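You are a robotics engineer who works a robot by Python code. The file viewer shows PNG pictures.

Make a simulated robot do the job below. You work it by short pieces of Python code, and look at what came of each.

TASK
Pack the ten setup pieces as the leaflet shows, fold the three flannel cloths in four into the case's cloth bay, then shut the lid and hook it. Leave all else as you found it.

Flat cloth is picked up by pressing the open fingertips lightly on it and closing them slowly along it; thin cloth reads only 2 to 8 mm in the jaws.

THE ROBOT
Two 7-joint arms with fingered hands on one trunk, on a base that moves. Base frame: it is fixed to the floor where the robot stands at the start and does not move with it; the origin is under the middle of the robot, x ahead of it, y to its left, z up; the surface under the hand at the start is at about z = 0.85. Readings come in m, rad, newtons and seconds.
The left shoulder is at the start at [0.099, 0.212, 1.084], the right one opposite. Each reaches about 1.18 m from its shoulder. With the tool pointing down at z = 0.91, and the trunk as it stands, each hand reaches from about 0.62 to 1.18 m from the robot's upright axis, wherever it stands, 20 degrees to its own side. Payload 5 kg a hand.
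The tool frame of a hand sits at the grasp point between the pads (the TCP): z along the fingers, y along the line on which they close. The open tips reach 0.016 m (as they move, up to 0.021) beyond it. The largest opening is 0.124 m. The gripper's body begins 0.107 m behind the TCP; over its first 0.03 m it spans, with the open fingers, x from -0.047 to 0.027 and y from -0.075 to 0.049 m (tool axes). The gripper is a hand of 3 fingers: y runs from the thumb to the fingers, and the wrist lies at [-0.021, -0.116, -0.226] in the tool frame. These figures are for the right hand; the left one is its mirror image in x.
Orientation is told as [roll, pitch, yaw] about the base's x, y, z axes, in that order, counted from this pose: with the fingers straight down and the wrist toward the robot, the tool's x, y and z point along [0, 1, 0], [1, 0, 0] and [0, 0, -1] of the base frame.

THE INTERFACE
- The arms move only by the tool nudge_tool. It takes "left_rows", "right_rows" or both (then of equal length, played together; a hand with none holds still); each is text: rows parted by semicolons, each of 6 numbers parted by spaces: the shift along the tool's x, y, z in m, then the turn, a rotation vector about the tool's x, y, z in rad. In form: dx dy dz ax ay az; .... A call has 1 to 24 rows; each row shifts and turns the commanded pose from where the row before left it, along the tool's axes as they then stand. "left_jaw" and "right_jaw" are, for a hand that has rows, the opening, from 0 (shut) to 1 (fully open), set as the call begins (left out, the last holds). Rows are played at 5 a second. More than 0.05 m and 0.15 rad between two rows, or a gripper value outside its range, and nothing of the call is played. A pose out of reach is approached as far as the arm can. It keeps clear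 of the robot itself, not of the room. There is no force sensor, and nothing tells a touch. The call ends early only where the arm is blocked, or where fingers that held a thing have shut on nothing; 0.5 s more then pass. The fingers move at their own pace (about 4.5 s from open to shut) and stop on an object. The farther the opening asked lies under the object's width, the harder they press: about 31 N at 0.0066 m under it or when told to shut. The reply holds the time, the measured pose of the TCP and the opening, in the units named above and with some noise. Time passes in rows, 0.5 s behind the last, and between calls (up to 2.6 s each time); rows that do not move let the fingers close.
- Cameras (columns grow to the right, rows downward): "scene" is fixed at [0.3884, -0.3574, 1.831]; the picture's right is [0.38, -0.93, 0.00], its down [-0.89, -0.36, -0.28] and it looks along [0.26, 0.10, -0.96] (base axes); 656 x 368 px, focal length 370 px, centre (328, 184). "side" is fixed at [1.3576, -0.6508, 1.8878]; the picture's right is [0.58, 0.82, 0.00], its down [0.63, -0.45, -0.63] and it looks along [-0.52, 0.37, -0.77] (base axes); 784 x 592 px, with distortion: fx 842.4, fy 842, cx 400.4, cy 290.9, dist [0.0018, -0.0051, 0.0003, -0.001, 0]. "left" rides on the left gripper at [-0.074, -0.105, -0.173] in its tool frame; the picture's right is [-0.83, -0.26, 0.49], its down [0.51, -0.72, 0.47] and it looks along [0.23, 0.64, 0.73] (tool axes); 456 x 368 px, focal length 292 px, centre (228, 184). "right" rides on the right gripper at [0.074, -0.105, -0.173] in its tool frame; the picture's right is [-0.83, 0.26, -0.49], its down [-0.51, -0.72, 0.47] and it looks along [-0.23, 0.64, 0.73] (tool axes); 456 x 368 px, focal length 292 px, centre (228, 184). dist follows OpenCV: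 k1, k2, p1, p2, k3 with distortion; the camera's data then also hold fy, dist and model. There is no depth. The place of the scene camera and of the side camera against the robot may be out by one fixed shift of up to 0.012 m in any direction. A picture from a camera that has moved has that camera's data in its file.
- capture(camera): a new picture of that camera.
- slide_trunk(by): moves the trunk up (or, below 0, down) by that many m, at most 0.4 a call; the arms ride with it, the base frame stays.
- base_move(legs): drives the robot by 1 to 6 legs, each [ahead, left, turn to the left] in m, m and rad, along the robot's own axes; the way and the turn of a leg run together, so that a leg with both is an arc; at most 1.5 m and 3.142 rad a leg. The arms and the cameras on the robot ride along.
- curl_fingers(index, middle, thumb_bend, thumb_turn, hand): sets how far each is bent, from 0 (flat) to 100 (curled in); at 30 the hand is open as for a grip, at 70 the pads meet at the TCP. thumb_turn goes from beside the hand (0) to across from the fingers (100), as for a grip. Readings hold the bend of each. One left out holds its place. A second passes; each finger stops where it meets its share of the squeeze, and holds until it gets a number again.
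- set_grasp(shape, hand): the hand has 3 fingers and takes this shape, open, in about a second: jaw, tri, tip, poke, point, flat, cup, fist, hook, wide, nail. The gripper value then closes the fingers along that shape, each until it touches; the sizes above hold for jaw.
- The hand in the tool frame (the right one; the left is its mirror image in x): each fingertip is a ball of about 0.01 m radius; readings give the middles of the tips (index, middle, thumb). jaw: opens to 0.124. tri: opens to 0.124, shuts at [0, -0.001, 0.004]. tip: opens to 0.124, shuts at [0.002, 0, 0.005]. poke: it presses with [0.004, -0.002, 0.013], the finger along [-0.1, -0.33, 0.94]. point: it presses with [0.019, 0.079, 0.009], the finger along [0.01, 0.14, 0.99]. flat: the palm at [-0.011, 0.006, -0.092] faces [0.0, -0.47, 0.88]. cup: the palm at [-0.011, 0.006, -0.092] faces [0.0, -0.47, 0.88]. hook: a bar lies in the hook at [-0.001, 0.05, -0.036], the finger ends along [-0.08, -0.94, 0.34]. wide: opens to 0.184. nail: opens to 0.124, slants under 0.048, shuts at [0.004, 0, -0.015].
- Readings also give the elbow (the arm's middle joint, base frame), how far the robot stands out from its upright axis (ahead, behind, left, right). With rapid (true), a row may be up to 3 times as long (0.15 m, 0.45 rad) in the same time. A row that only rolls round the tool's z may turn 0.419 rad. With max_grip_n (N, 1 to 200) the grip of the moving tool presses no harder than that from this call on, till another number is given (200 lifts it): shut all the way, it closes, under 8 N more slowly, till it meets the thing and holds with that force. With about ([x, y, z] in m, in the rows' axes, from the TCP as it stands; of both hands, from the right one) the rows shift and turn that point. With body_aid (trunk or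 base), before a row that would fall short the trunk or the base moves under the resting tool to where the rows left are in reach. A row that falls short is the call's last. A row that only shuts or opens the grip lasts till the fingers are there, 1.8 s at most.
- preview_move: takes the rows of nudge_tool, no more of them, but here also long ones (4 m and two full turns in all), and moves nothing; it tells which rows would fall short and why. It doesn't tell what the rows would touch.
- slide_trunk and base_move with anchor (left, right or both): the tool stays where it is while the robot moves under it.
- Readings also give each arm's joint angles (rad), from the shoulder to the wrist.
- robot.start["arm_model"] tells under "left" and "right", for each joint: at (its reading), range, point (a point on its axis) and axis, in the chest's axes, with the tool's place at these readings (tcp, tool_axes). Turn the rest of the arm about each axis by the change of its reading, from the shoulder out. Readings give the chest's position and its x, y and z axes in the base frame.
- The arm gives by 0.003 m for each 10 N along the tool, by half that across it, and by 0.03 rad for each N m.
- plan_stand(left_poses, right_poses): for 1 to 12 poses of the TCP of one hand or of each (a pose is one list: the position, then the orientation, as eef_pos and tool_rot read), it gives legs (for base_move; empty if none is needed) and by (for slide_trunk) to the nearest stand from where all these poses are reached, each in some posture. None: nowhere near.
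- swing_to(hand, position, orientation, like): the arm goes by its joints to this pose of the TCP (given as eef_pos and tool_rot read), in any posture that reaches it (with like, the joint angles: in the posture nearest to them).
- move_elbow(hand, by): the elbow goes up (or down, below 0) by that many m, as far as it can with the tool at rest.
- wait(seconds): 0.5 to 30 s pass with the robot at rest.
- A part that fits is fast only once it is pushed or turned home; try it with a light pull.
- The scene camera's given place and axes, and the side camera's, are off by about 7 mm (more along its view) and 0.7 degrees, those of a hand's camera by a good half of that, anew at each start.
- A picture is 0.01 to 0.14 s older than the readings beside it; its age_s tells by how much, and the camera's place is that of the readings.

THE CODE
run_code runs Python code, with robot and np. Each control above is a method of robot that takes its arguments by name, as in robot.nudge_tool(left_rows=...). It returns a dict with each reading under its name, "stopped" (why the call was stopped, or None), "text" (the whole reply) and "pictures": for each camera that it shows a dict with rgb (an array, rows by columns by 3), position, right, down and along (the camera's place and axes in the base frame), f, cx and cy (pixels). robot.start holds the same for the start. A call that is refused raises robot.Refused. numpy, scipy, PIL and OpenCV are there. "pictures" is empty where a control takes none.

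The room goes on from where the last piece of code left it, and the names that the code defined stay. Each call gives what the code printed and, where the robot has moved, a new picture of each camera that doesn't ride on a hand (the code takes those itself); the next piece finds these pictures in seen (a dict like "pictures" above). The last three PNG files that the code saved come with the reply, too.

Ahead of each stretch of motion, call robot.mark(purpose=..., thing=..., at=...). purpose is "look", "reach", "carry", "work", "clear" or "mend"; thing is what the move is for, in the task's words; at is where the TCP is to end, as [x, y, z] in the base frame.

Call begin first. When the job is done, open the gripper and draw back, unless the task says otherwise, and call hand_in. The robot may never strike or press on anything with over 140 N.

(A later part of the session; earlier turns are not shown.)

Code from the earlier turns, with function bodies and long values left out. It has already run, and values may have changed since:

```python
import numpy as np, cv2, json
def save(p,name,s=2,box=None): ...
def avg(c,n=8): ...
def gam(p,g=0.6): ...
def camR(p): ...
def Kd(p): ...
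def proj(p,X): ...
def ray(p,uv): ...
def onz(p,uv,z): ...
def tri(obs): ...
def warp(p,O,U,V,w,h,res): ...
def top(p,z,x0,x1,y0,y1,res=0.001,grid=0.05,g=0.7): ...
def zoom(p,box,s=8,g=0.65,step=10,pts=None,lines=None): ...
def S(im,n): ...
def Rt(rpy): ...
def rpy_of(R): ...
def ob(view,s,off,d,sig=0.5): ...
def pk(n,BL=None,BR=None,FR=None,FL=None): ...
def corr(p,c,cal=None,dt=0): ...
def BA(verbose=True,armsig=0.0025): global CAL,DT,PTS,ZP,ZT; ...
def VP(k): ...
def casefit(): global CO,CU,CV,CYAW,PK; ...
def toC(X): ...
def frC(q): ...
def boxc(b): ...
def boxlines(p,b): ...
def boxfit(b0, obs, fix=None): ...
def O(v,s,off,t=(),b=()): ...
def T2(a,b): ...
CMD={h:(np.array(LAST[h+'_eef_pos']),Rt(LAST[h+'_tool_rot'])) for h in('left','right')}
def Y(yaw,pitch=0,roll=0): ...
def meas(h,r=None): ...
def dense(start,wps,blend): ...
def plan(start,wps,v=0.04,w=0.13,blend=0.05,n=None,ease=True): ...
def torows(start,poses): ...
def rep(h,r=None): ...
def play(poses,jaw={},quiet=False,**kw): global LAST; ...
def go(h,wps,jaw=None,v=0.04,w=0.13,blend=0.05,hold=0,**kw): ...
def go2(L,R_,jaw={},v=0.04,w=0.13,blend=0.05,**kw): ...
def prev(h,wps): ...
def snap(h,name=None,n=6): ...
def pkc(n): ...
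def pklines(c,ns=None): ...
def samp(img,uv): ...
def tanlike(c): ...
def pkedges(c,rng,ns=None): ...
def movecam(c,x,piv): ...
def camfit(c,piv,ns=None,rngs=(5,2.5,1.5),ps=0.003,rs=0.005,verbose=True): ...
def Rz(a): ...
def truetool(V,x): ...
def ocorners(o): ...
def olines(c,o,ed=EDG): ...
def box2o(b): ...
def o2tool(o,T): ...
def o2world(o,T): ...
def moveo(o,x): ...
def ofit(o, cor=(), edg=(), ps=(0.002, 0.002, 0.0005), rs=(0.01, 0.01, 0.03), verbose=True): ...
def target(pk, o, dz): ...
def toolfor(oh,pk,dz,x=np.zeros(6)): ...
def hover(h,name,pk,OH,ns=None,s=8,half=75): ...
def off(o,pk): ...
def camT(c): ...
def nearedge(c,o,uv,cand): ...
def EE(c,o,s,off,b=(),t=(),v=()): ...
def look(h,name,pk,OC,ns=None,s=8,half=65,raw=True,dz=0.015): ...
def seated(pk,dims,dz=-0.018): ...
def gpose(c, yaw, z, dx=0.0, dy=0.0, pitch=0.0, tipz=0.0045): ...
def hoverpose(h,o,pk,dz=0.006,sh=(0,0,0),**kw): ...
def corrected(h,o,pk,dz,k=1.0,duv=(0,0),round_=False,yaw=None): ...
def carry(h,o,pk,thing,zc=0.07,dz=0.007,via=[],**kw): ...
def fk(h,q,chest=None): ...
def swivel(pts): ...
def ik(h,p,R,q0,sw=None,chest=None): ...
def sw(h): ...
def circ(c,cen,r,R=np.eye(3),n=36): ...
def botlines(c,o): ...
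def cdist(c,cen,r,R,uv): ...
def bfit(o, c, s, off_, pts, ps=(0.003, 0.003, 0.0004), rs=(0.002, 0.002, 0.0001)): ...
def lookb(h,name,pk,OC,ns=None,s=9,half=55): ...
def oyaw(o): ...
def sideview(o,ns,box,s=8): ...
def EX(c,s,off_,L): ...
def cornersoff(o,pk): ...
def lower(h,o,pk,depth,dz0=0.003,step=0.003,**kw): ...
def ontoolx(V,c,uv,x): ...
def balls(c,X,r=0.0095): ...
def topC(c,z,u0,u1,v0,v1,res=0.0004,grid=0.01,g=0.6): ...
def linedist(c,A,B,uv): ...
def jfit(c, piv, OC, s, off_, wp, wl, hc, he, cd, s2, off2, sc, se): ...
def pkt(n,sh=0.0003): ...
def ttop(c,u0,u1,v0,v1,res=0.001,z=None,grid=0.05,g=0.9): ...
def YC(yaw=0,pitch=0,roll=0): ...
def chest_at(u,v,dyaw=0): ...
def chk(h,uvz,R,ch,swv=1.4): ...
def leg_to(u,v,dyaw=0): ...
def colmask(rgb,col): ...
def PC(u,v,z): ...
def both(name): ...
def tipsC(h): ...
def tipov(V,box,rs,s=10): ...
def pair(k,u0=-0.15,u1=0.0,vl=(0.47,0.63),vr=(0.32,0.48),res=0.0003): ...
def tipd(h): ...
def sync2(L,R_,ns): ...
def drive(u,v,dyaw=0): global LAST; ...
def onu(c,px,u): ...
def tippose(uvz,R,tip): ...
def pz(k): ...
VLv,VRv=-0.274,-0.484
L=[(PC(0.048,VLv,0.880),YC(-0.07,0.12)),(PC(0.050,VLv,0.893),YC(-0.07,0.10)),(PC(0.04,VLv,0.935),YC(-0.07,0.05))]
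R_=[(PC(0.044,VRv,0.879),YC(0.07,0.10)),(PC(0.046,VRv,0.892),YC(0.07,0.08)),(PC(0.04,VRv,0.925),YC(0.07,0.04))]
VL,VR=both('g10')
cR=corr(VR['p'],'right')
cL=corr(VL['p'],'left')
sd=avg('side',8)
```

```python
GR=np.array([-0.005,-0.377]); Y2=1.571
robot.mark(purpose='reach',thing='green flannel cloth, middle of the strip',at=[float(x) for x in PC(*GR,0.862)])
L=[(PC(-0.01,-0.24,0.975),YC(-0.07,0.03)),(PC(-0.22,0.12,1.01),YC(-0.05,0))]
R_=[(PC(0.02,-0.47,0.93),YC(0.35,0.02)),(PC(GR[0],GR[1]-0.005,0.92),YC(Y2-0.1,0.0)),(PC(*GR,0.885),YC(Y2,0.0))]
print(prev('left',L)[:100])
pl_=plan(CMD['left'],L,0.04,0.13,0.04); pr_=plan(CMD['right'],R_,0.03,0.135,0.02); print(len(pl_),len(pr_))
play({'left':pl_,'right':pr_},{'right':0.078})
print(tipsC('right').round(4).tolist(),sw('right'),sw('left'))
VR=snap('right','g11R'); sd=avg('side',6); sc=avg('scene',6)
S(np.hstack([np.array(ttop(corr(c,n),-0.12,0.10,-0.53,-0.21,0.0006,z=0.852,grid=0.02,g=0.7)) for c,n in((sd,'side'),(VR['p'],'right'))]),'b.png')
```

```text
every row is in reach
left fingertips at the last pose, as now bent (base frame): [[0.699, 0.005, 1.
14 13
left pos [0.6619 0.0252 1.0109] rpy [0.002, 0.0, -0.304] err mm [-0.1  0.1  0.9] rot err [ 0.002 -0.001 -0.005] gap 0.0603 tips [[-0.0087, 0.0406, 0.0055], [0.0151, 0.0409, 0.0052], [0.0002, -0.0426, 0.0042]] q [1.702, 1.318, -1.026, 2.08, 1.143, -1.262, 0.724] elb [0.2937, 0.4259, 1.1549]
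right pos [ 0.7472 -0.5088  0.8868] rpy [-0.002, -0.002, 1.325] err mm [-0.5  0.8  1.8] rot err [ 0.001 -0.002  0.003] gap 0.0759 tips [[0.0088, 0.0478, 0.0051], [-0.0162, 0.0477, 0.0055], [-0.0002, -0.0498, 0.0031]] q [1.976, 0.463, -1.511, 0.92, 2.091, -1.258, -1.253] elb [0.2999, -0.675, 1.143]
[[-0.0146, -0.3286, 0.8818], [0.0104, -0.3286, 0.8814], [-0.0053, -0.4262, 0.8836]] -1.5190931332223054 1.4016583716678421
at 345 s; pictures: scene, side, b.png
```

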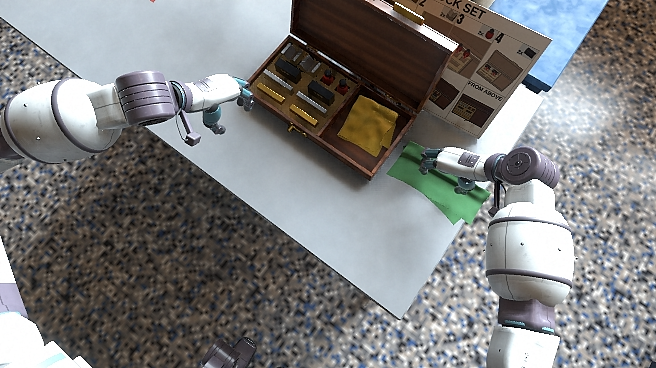

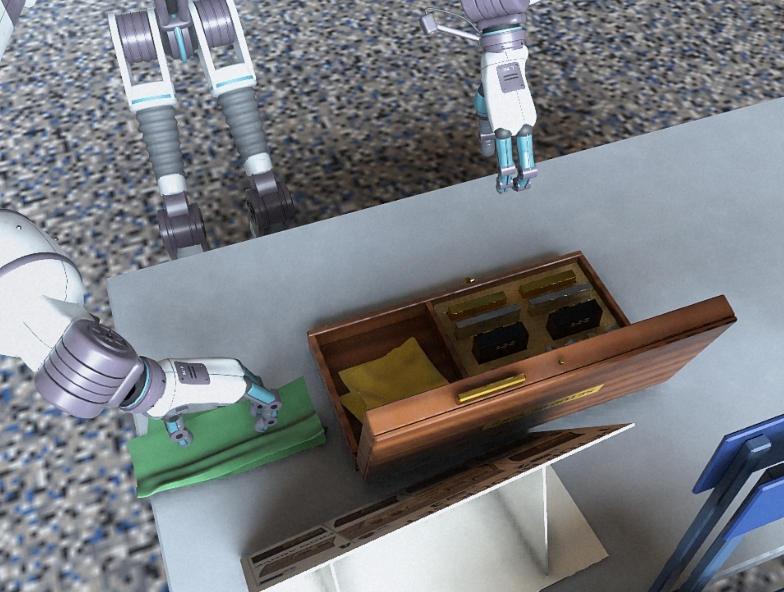

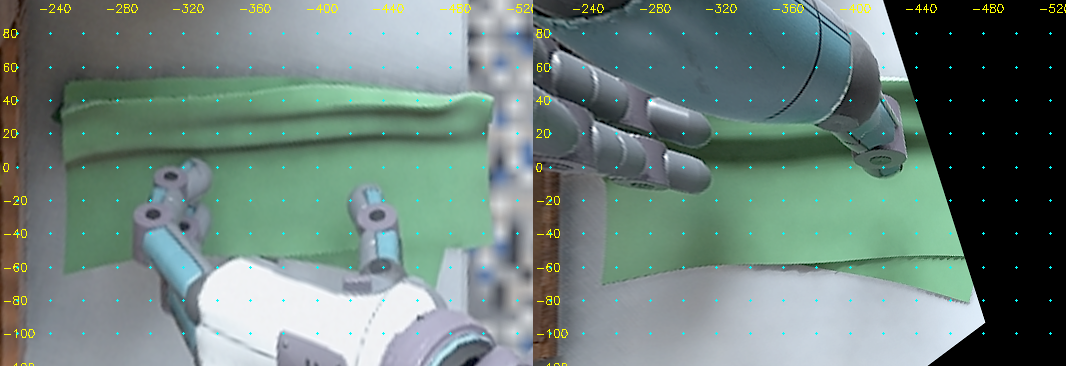

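```python
GR=np.array([-0.007,-0.378])
pr=(PC(*GR,0.8605),YC(Y2,0.001))
go('right',[pr],v=0.009); print(tipsC('right').round(4).tolist())
VR=snap('right','g12R'); S(zoom(VR['p'],(120,100,300,368),s=3,step=50,g=0.8),'z.png')
```

```text
right pos [ 0.7452 -0.509   0.8634] rpy [-0.004, -0.004, 1.325] err mm [-0.3  1.   2.9] rot err [ 0.004 -0.005  0.003] gap 0.0759 tips [[0.0088, 0.0478, 0.0051], [-0.016, 0.0476, 0.0039], [-0.0002, -0.0498, 0.0031]] q [1.944, 0.461, -1.501, 0.915, 2.077, -1.243, -1.269] elb [0.2988, -0.674, 1.13]
[[-0.0165, -0.3293, 0.8585], [0.0083, -0.3294, 0.8598], [-0.0072, -0.4269, 0.8601]]
at 346 s; pictures: scene, side, z.png
```

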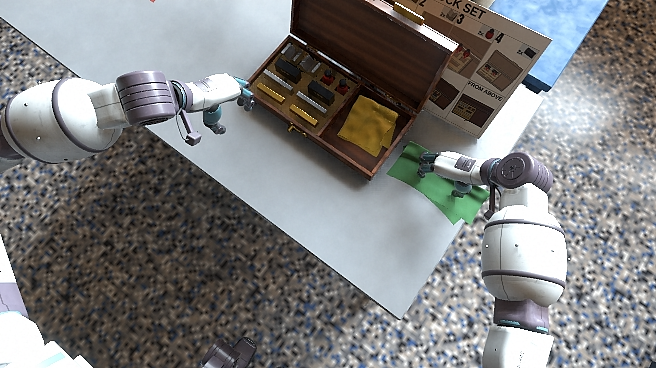

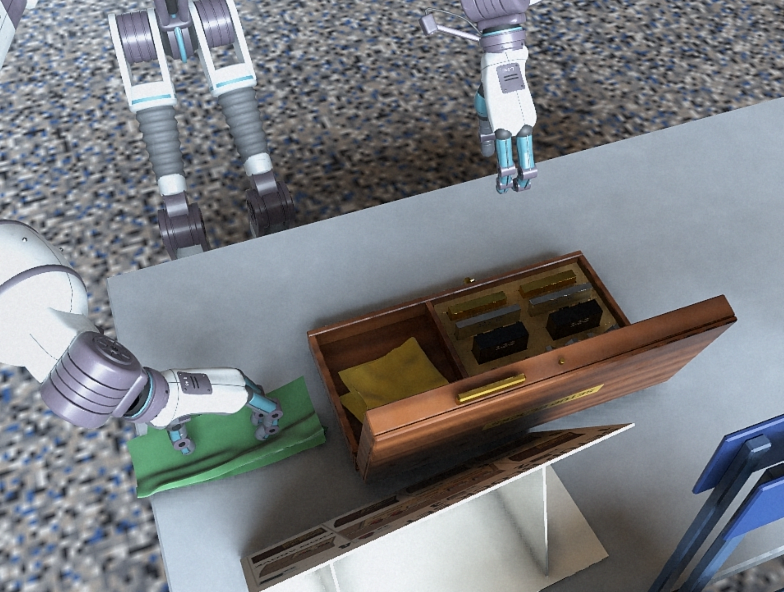

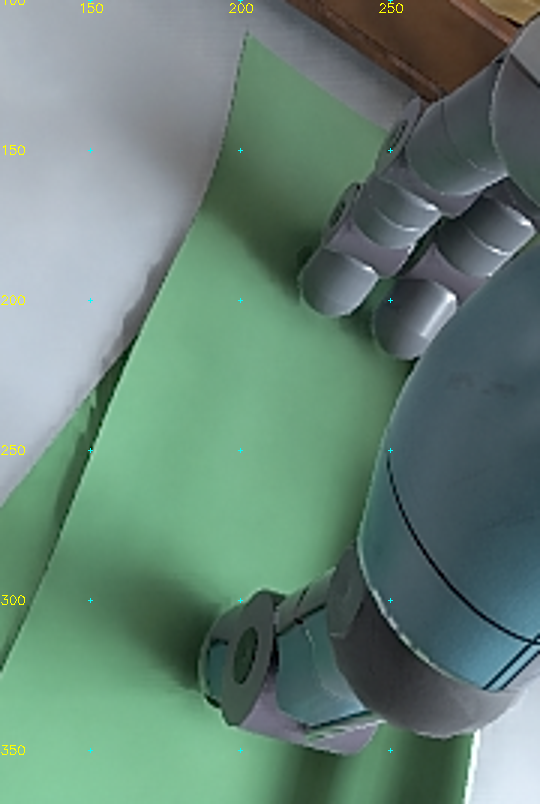

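```python
robot.mark(purpose='work',thing='green flannel cloth: second fold',at=[float(x) for x in PC(*GR,0.861)])
ramp=[0]*6+[0.1,0.25,0.45,0.7,0.9,1,1,1,1]
prs=[(PC(*GR,0.8594+0.0006*r),YC(Y2,-0.002+0.008*r)) for r in ramp]
play({'right':prs},{'right':0},max_grip_n=9); print(tipsC('right').round(4).tolist(),tipd('right'))
VR=snap('right','g13R'); sd=avg('side',6); sc=avg('scene',6)
S(zoom(VR['p'],(80,100,300,368),s=3,step=50,g=0.8),'z.png')
S(zoom(sd,(120,350,340,520),s=5,step=50,g=0.8),'a.png')
S(np.hstack([np.array(ttop(corr(c,n),-0.12,0.10,-0.53,-0.21,0.0006,z=0.852,grid=0.02,g=0.7)) for c,n in((sd,'side'),(sc,'scene'))]),'b.png')
```

```text
right pos [ 0.7445 -0.5082  0.8643] rpy [0.002, 0.003, 1.325] err mm [-1.   1.8  4.3] rot err [0.003 0.001 0.003] gap 0.0 tips [[0.0079, 0.0093, 0.005], [-0.0158, 0.0045, 0.0062], [0.0001, -0.0149, 0.0042]] q [1.946, 0.457, -1.503, 0.913, 2.073, -1.248, -1.264] elb [0.2999, -0.6721, 1.1299]
[[-0.0164, -0.3672, 0.8593], [0.0073, -0.3719, 0.8581], [-0.0085, -0.3914, 0.8601]] [0.0254 0.0252]
at 350 s; pictures: scene, side, z.png, a.png, b.png
```

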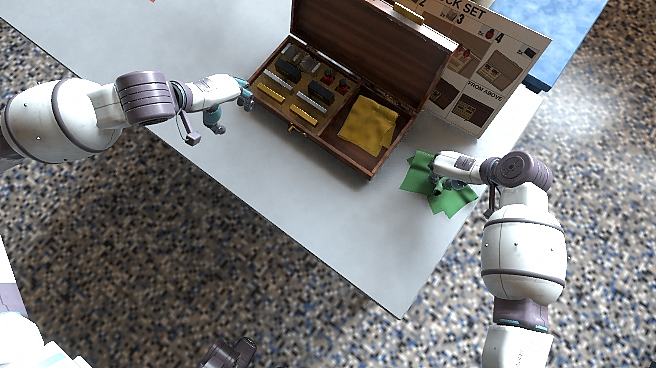

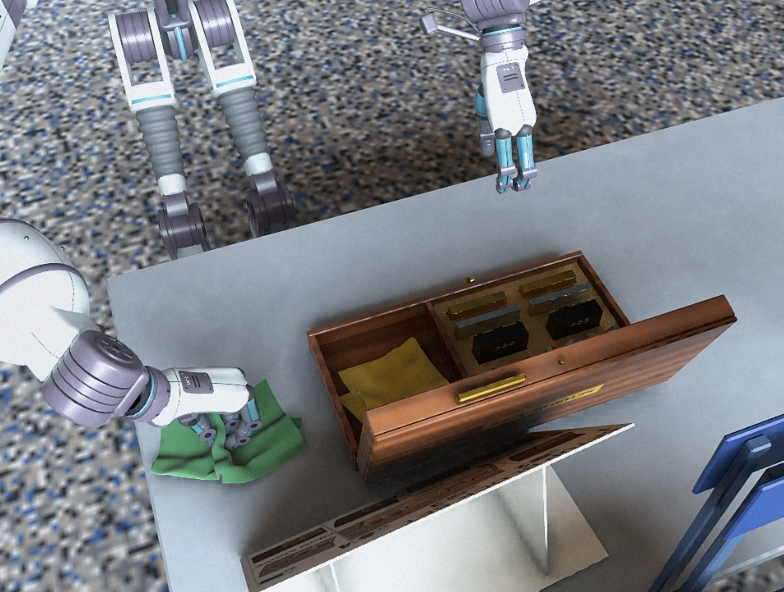

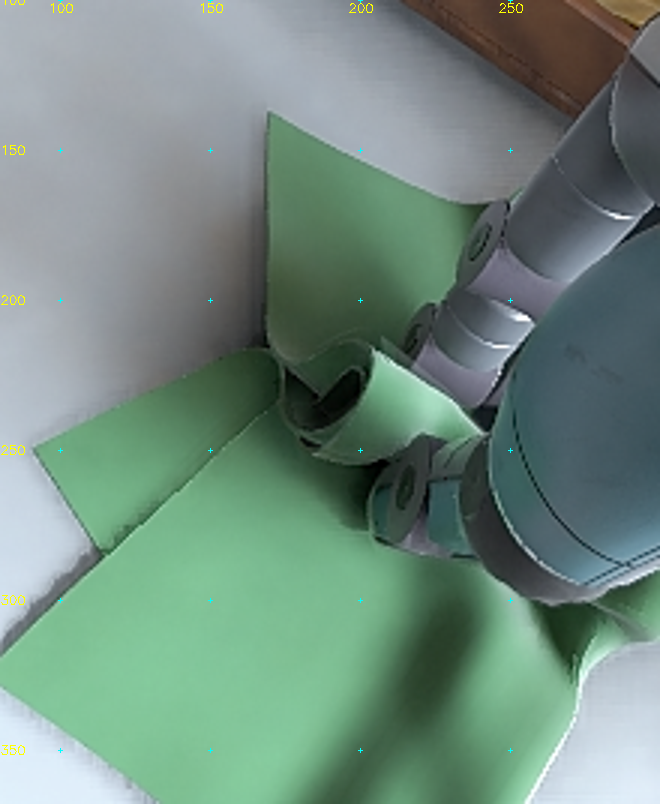

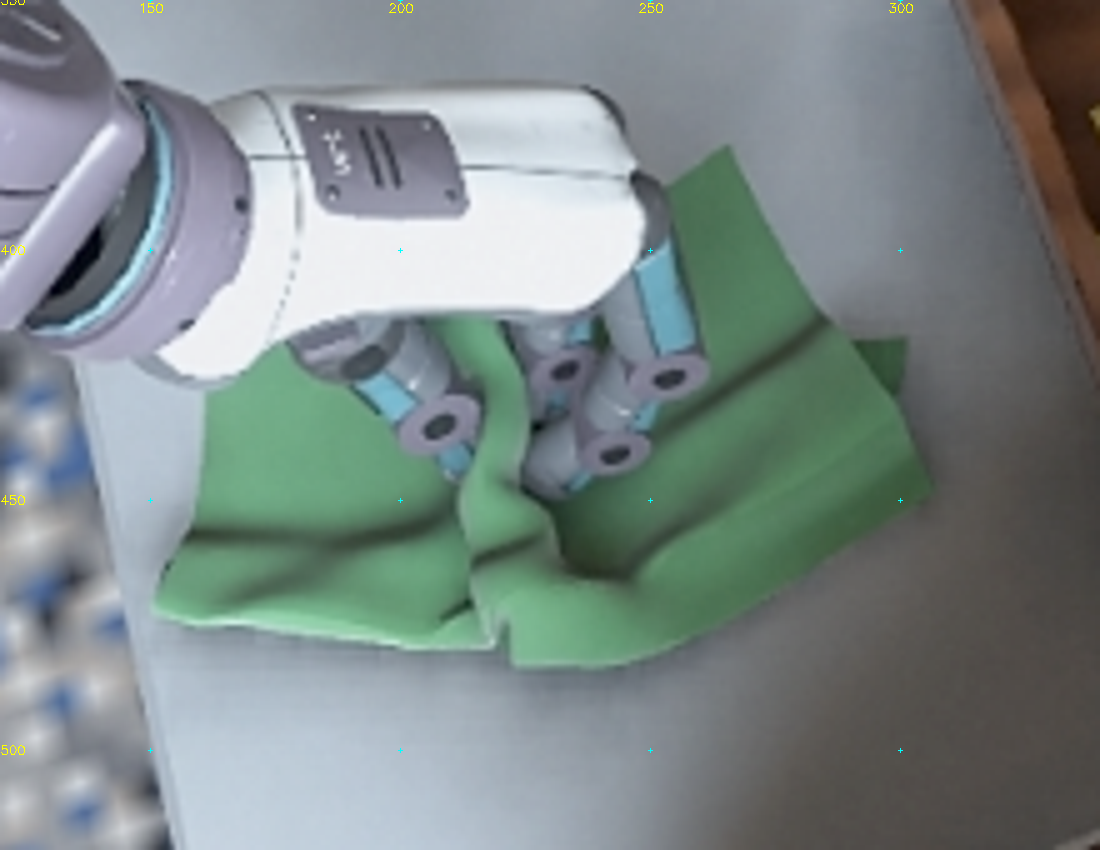

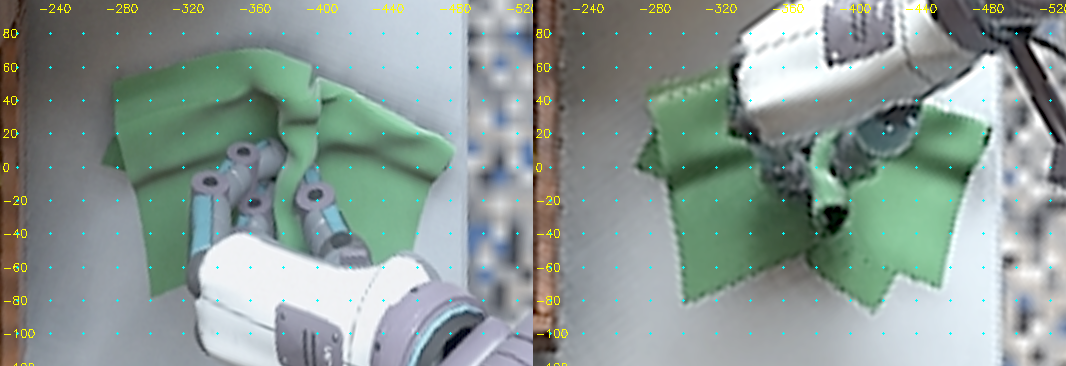

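```python
W=[(PC(GR[0],-0.378,0.90),YC(Y2,0.0)),(PC(GR[0],-0.368,0.943),YC(Y2,0.0)),(PC(GR[0]-0.002,-0.31,0.944),YC(Y2,0.06)),(PC(GR[0]-0.004,-0.265,0.925),YC(Y2,0.1))]
go('right',W,v=0.014,blend=0.015); print(tipd('right'))
VR=snap('right','g14R'); sd=avg('side',6); sc=avg('scene',6)
S(zoom(VR['p'],(80,150,330,368),s=4,step=50,g=0.7),'z.png')
S(zoom(sd,(170,330,390,500),s=5,step=50,g=0.8),'a.png')
S(zoom(sc,(360,110,470,210),s=8,step=50,g=0.8),'b.png')
```

```text
right pos [ 0.7688 -0.3983  0.926 ] rpy [-0.005, 0.1, 1.323] err mm [-0.7  1.2  1. ] rot err [-0.001 -0.005  0.002] gap 0.0 tips [[0.0089, 0.0059, 0.0061], [-0.0151, 0.0059, 0.0059], [-0.0004, -0.0148, 0.005]] q [2.056, 0.318, -1.569, 0.948, 2.011, -1.236, -1.049] elb [0.3411, -0.6171, 1.1769]
[0.0227 0.0254]
at 354 s; pictures: scene, side, z.png, a.png, b.png
```

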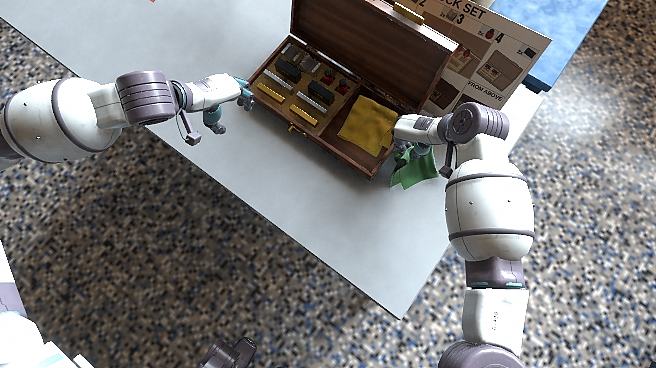

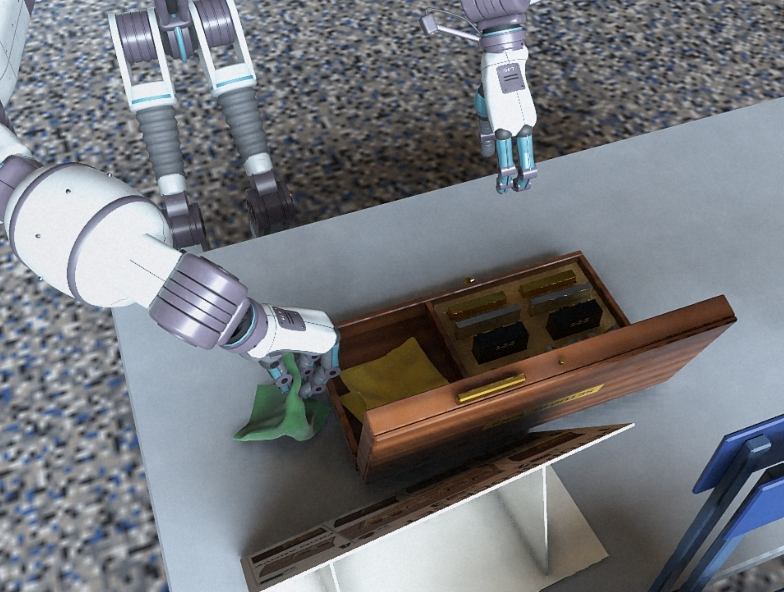

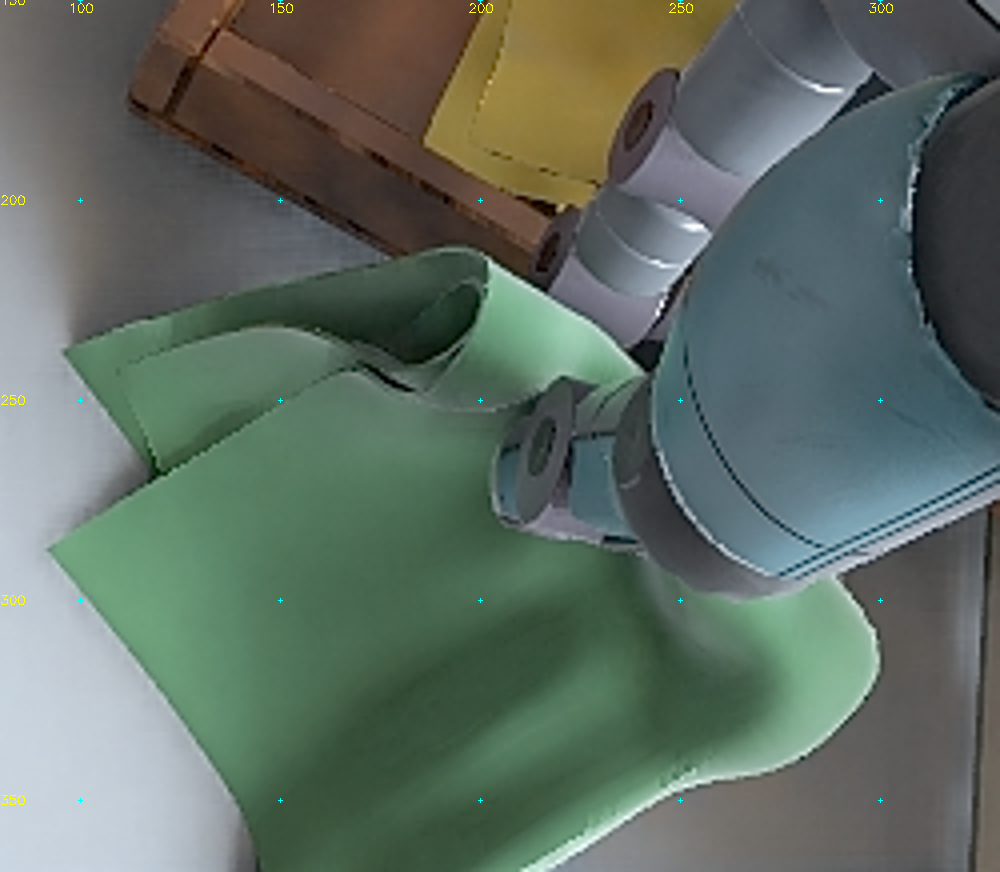

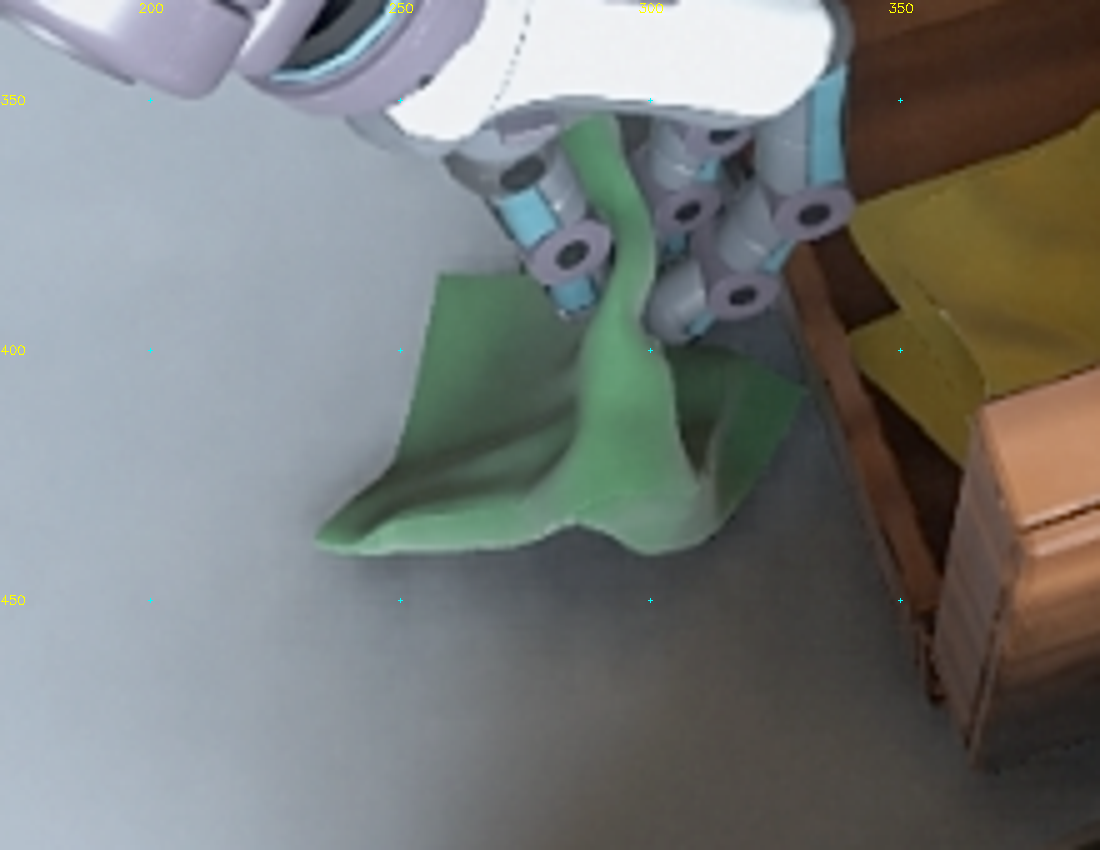

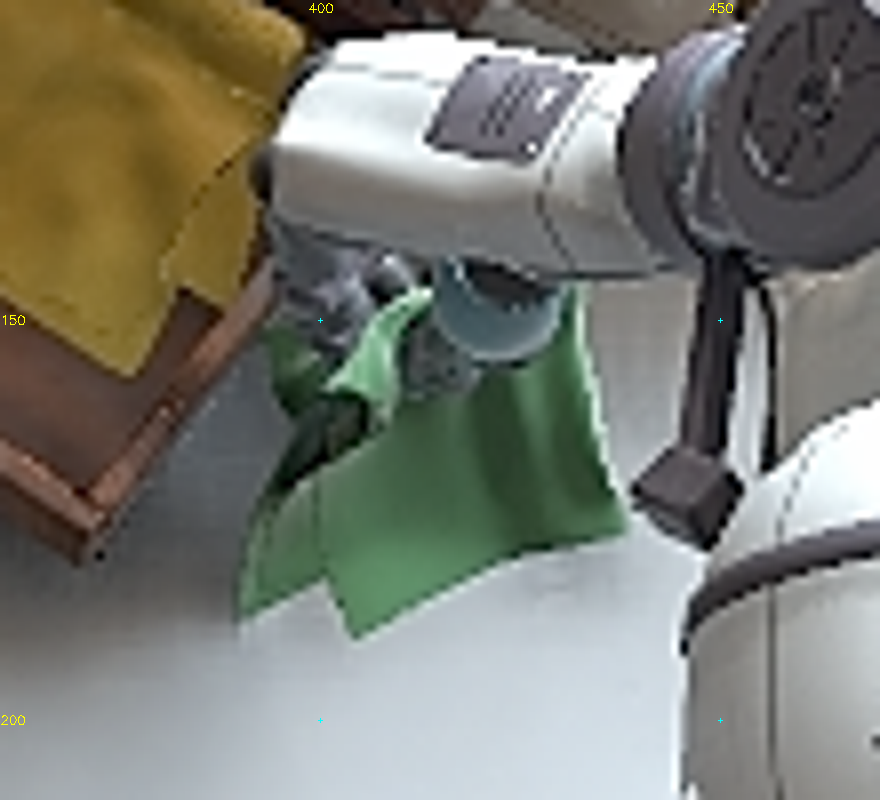

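```python
robot.mark(purpose='carry',thing='green flannel cloth into the cloth bay',at=[float(x) for x in PC(0.006,-0.092,0.907)])
W=[(PC(-0.002,-0.21,0.936),YC(Y2-0.05,0.1)),(PC(0.006,-0.098,0.927),YC(Y2-0.1,0.12)),(PC(0.006,-0.090,0.908),YC(Y2-0.1,0.12))]
print(prev('right',W)[:80])
go('right',W,v=0.014,blend=0.012); print(tipd('right'))
VR=snap('right','g15R'); sd=avg('side',6); sc=avg('scene',6)
S(zoom(VR['p'],(60,150,330,368),s=4,step=50,g=0.6),'z.png')
S(zoom(sd,(290,280,490,450),s=5,step=50,g=0.7),'a.png')
S(zoom(sc,(310,80,420,190),s=8,step=50,g=0.7),'b.png')
```

```text
every row is in reach
right fingertips at the last pose, as now bent (base frame
right pos [ 0.8292 -0.2331  0.9096] rpy [-0.003, 0.12, 1.22] err mm [0.  1.  1.6] rot err [-0.001 -0.003 -0.001] gap 0.0 tips [[0.0089, 0.0059, 0.0061], [-0.0151, 0.0059, 0.0059], [-0.0004, -0.0148, 0.005]] q [2.044, -0.042, -1.585, 0.606, 1.962, -1.18, -0.932] elb [0.3958, -0.4549, 1.1711]
[0.0227 0.0254]
at 357 s; pictures: scene, side, z.png, a.png, b.png
```

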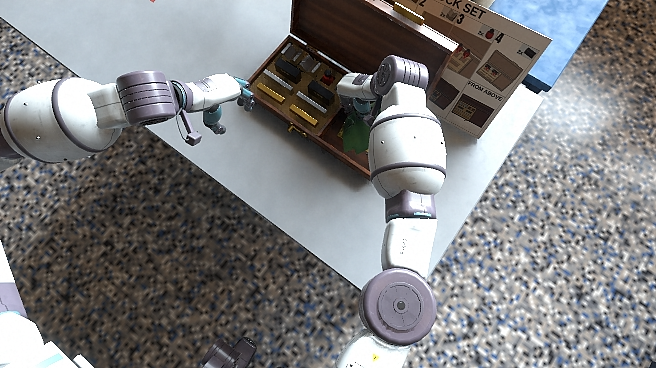

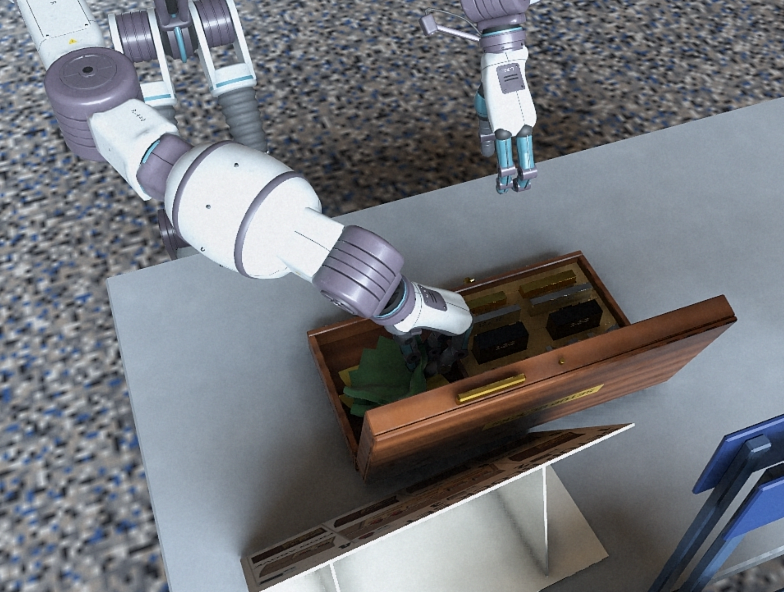

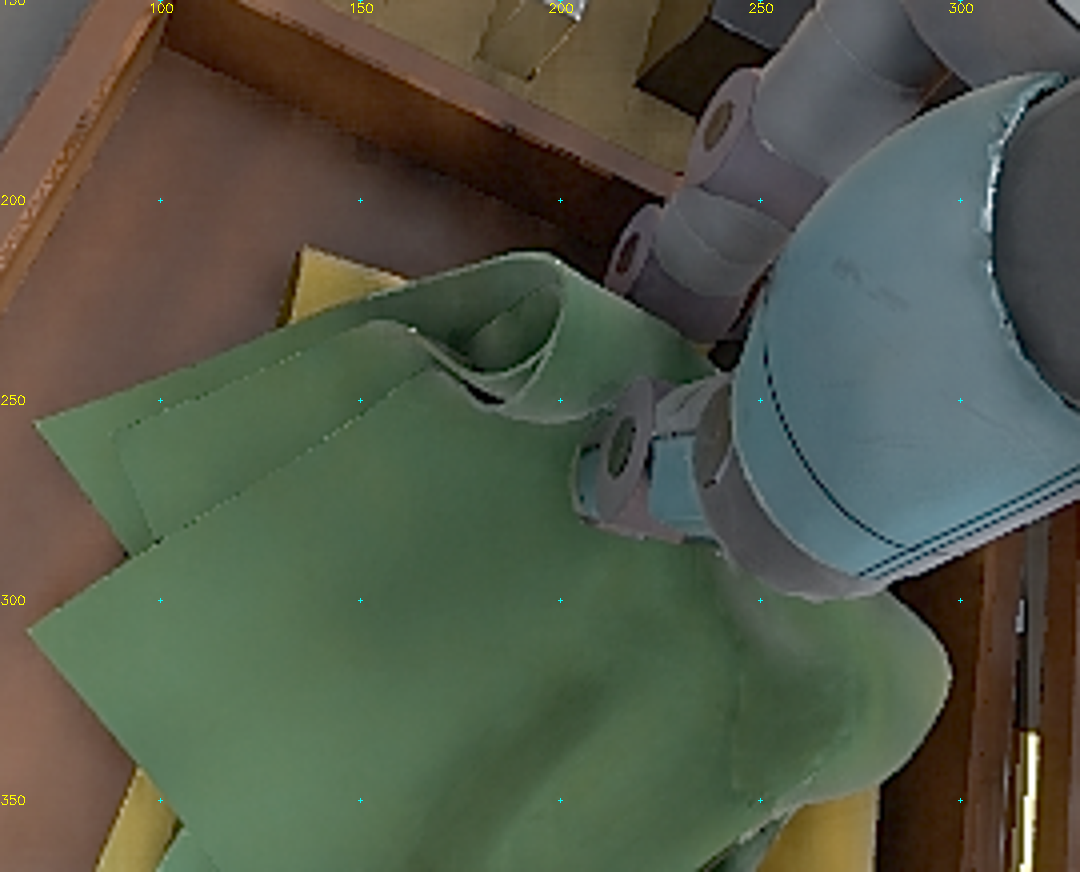

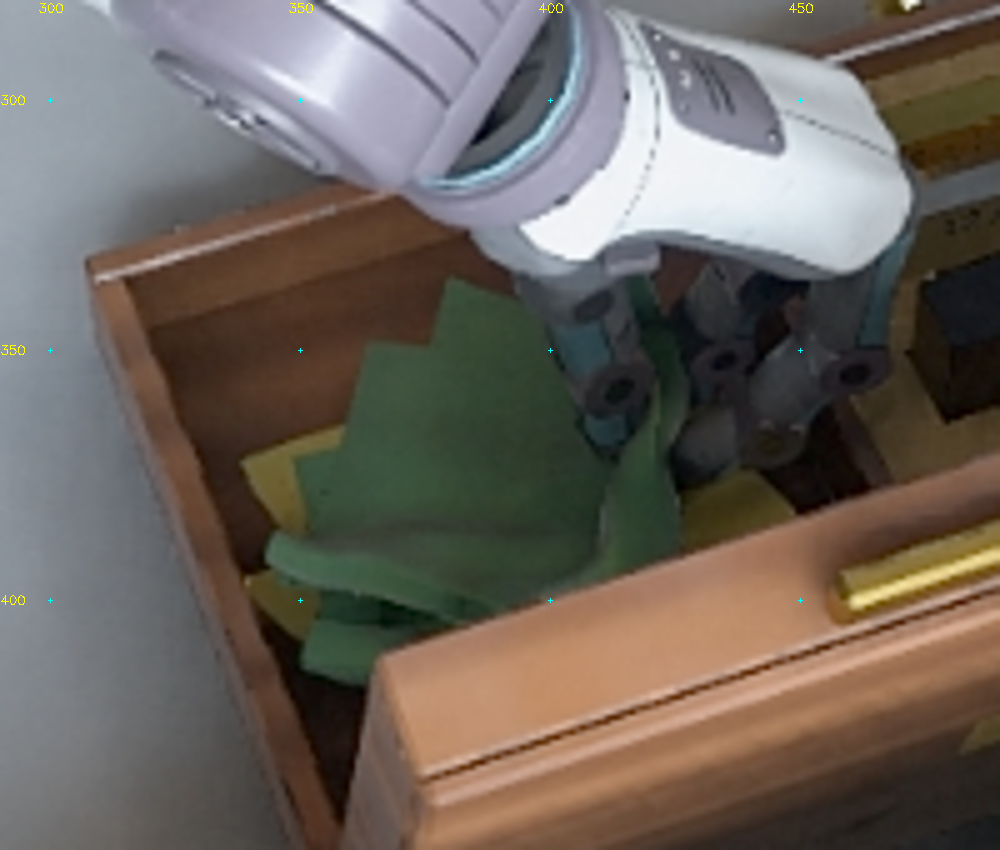

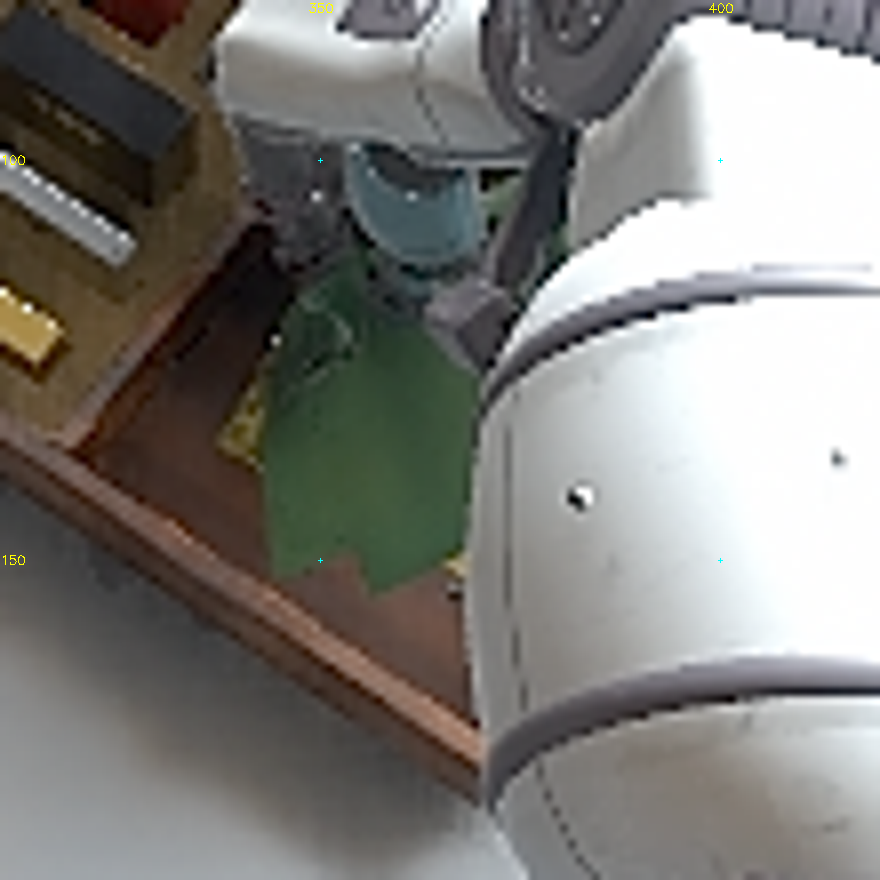

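```python
import inspect
rep('right'); print(toC(meas('right')[0]), tipsC('right'))
a,b=both('gr0')
sd=avg('side',6); sc=avg('scene',6)
S(sd['rgb'],'side.png')
S(np.array(topC(corr(sd,'side'),0.88,-0.15,0.15,-0.28,0.05,0.0005,0.02)),'t.png')
```

```text
right pos [ 0.8292 -0.2331  0.9096] rpy [-0.003, 0.12, 1.22] err mm [0.  1.  1.6] rot err [-0.001 -0.003 -0.001] gap 0.0 tips [[0.0089, 0.0059, 0.0061], [-0.0151, 0.0059, 0.0059], [-0.0004, -0.0148, 0.005]] q [2.044, -0.042, -1.585, 0.606, 1.962, -1.18, -0.932] elb [0.3958, -0.4549, 1.1711]
[ 0.00574476 -0.08899007  0.9096    ] [[-0.00257222 -0.0829927   0.90281108]
 [ 0.02130695 -0.0853911   0.90308113]
 [ 0.00460876 -0.10424544  0.90640891]]
at 357 s; pictures: h.png, side.png, t.png
```

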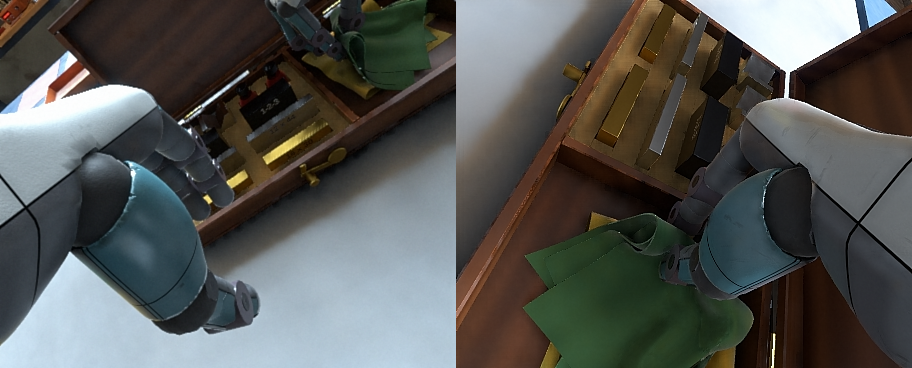

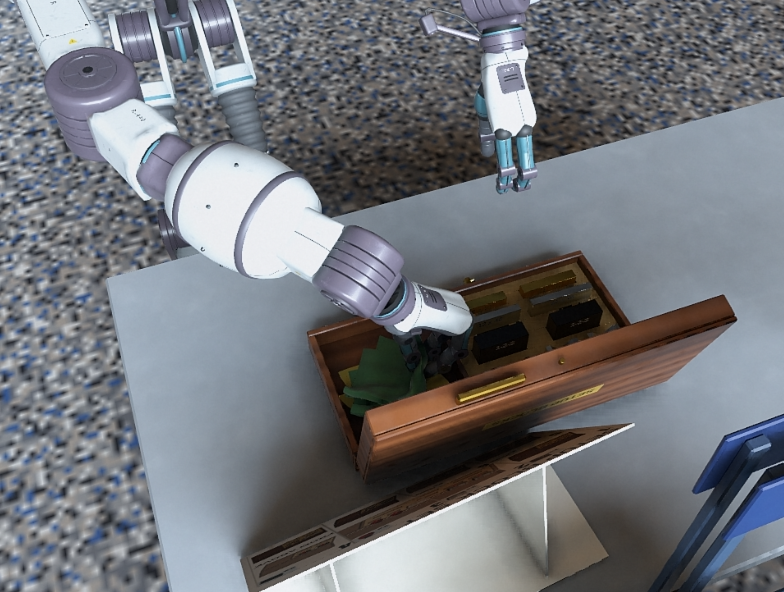

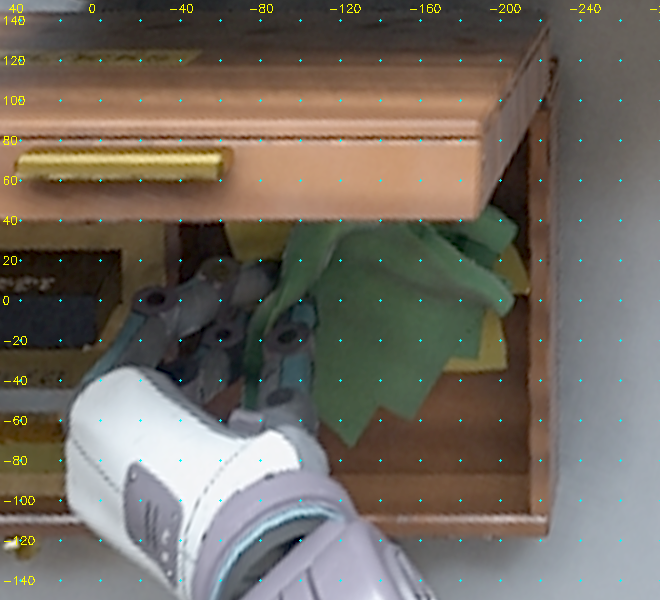

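```python
R=CMD['right'][1]
robot.mark(purpose='clear',thing='green flannel cloth',at=list(PC(0.006,-0.075,0.99)))
ps=plan(CMD['right'],[(PC(0.007,-0.076,0.924),R)],n=7,ease=False)
play({'right':ps},{'right':0.06})
print(tipsC('right'))
a,b=both('gr1')
```

```text
right pos [ 0.8329 -0.2196  0.925 ] rpy [-0.003, 0.12, 1.22] err mm [-0.7  1.2  1. ] rot err [-0.001 -0.003 -0.001] gap 0.0594 tips [[0.0074, 0.0397, 0.0053], [-0.0145, 0.0405, 0.0041], [0.0005, -0.041, 0.0039]] q [2.058, -0.079, -1.571, 0.562, 1.958, -1.201, -0.932] elb [0.398, -0.438, 1.1779]
[[ 0.00258061 -0.03566866  0.91496352]
 [ 0.0244601  -0.03694556  0.91612435]
 [ 0.00134311 -0.11590554  0.92603478]]
at 359 s; pictures: scene, side, h.png
```

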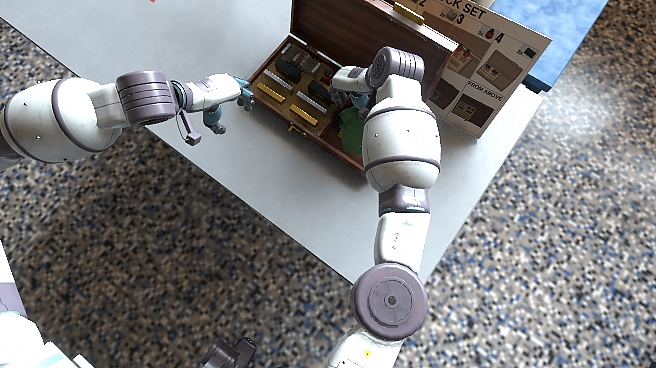

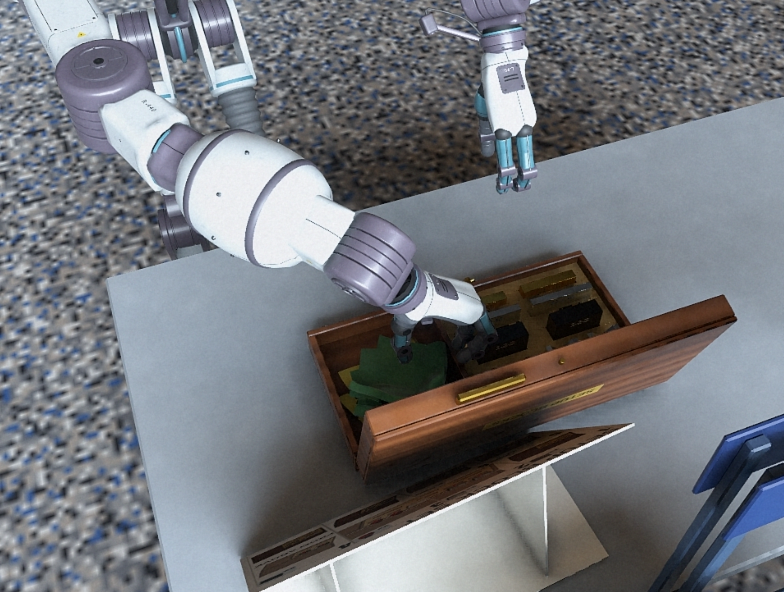

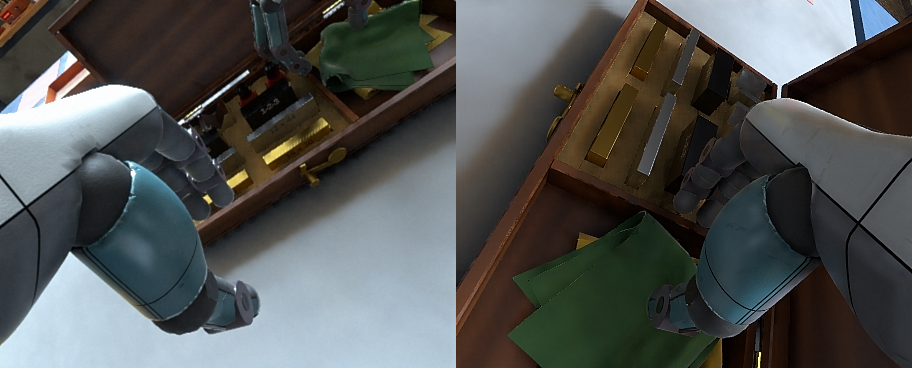

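```python
robot.mark(purpose='clear',thing='green flannel cloth',at=list(PC(-0.04,-0.10,1.0)))
go('right',[(PC(0.003,-0.078,0.96),YC(1.42,0.1)),(PC(-0.04,-0.10,1.0),YC(1.0,0.05))],v=0.03,w=0.12)
a,b=both('gr2')
sd=avg('side',6)
i1=np.array(topC(corr(sd,'side'),0.88,-0.13,0.13,-0.25,0.0,0.0005,0.02))
i2=np.array(topC(corr(b['p'],'right'),0.88,-0.13,0.13,-0.25,0.0,0.0005,0.02))
i3=np.array(topC(corr(a['p'],'left'),0.88,-0.13,0.13,-0.25,0.0,0.0005,0.02))
S(np.hstack([i1,i2,i3]),'t.png')
```

```text
right pos [ 0.7811 -0.2312  1.0007] rpy [-0.002, 0.049, 0.754] err mm [-1.1  1.3  0.7] rot err [-0.001 -0.002  0.003] gap 0.0594 tips [[0.0074, 0.0397, 0.0053], [-0.0145, 0.0405, 0.0041], [0.0005, -0.041, 0.0039]] q [2.258, 0.215, -1.761, 1.199, 1.813, -0.888, -0.077] elb [0.3581, -0.5729, 1.263]
at 360 s; pictures: scene, side, h.png, t.png
```

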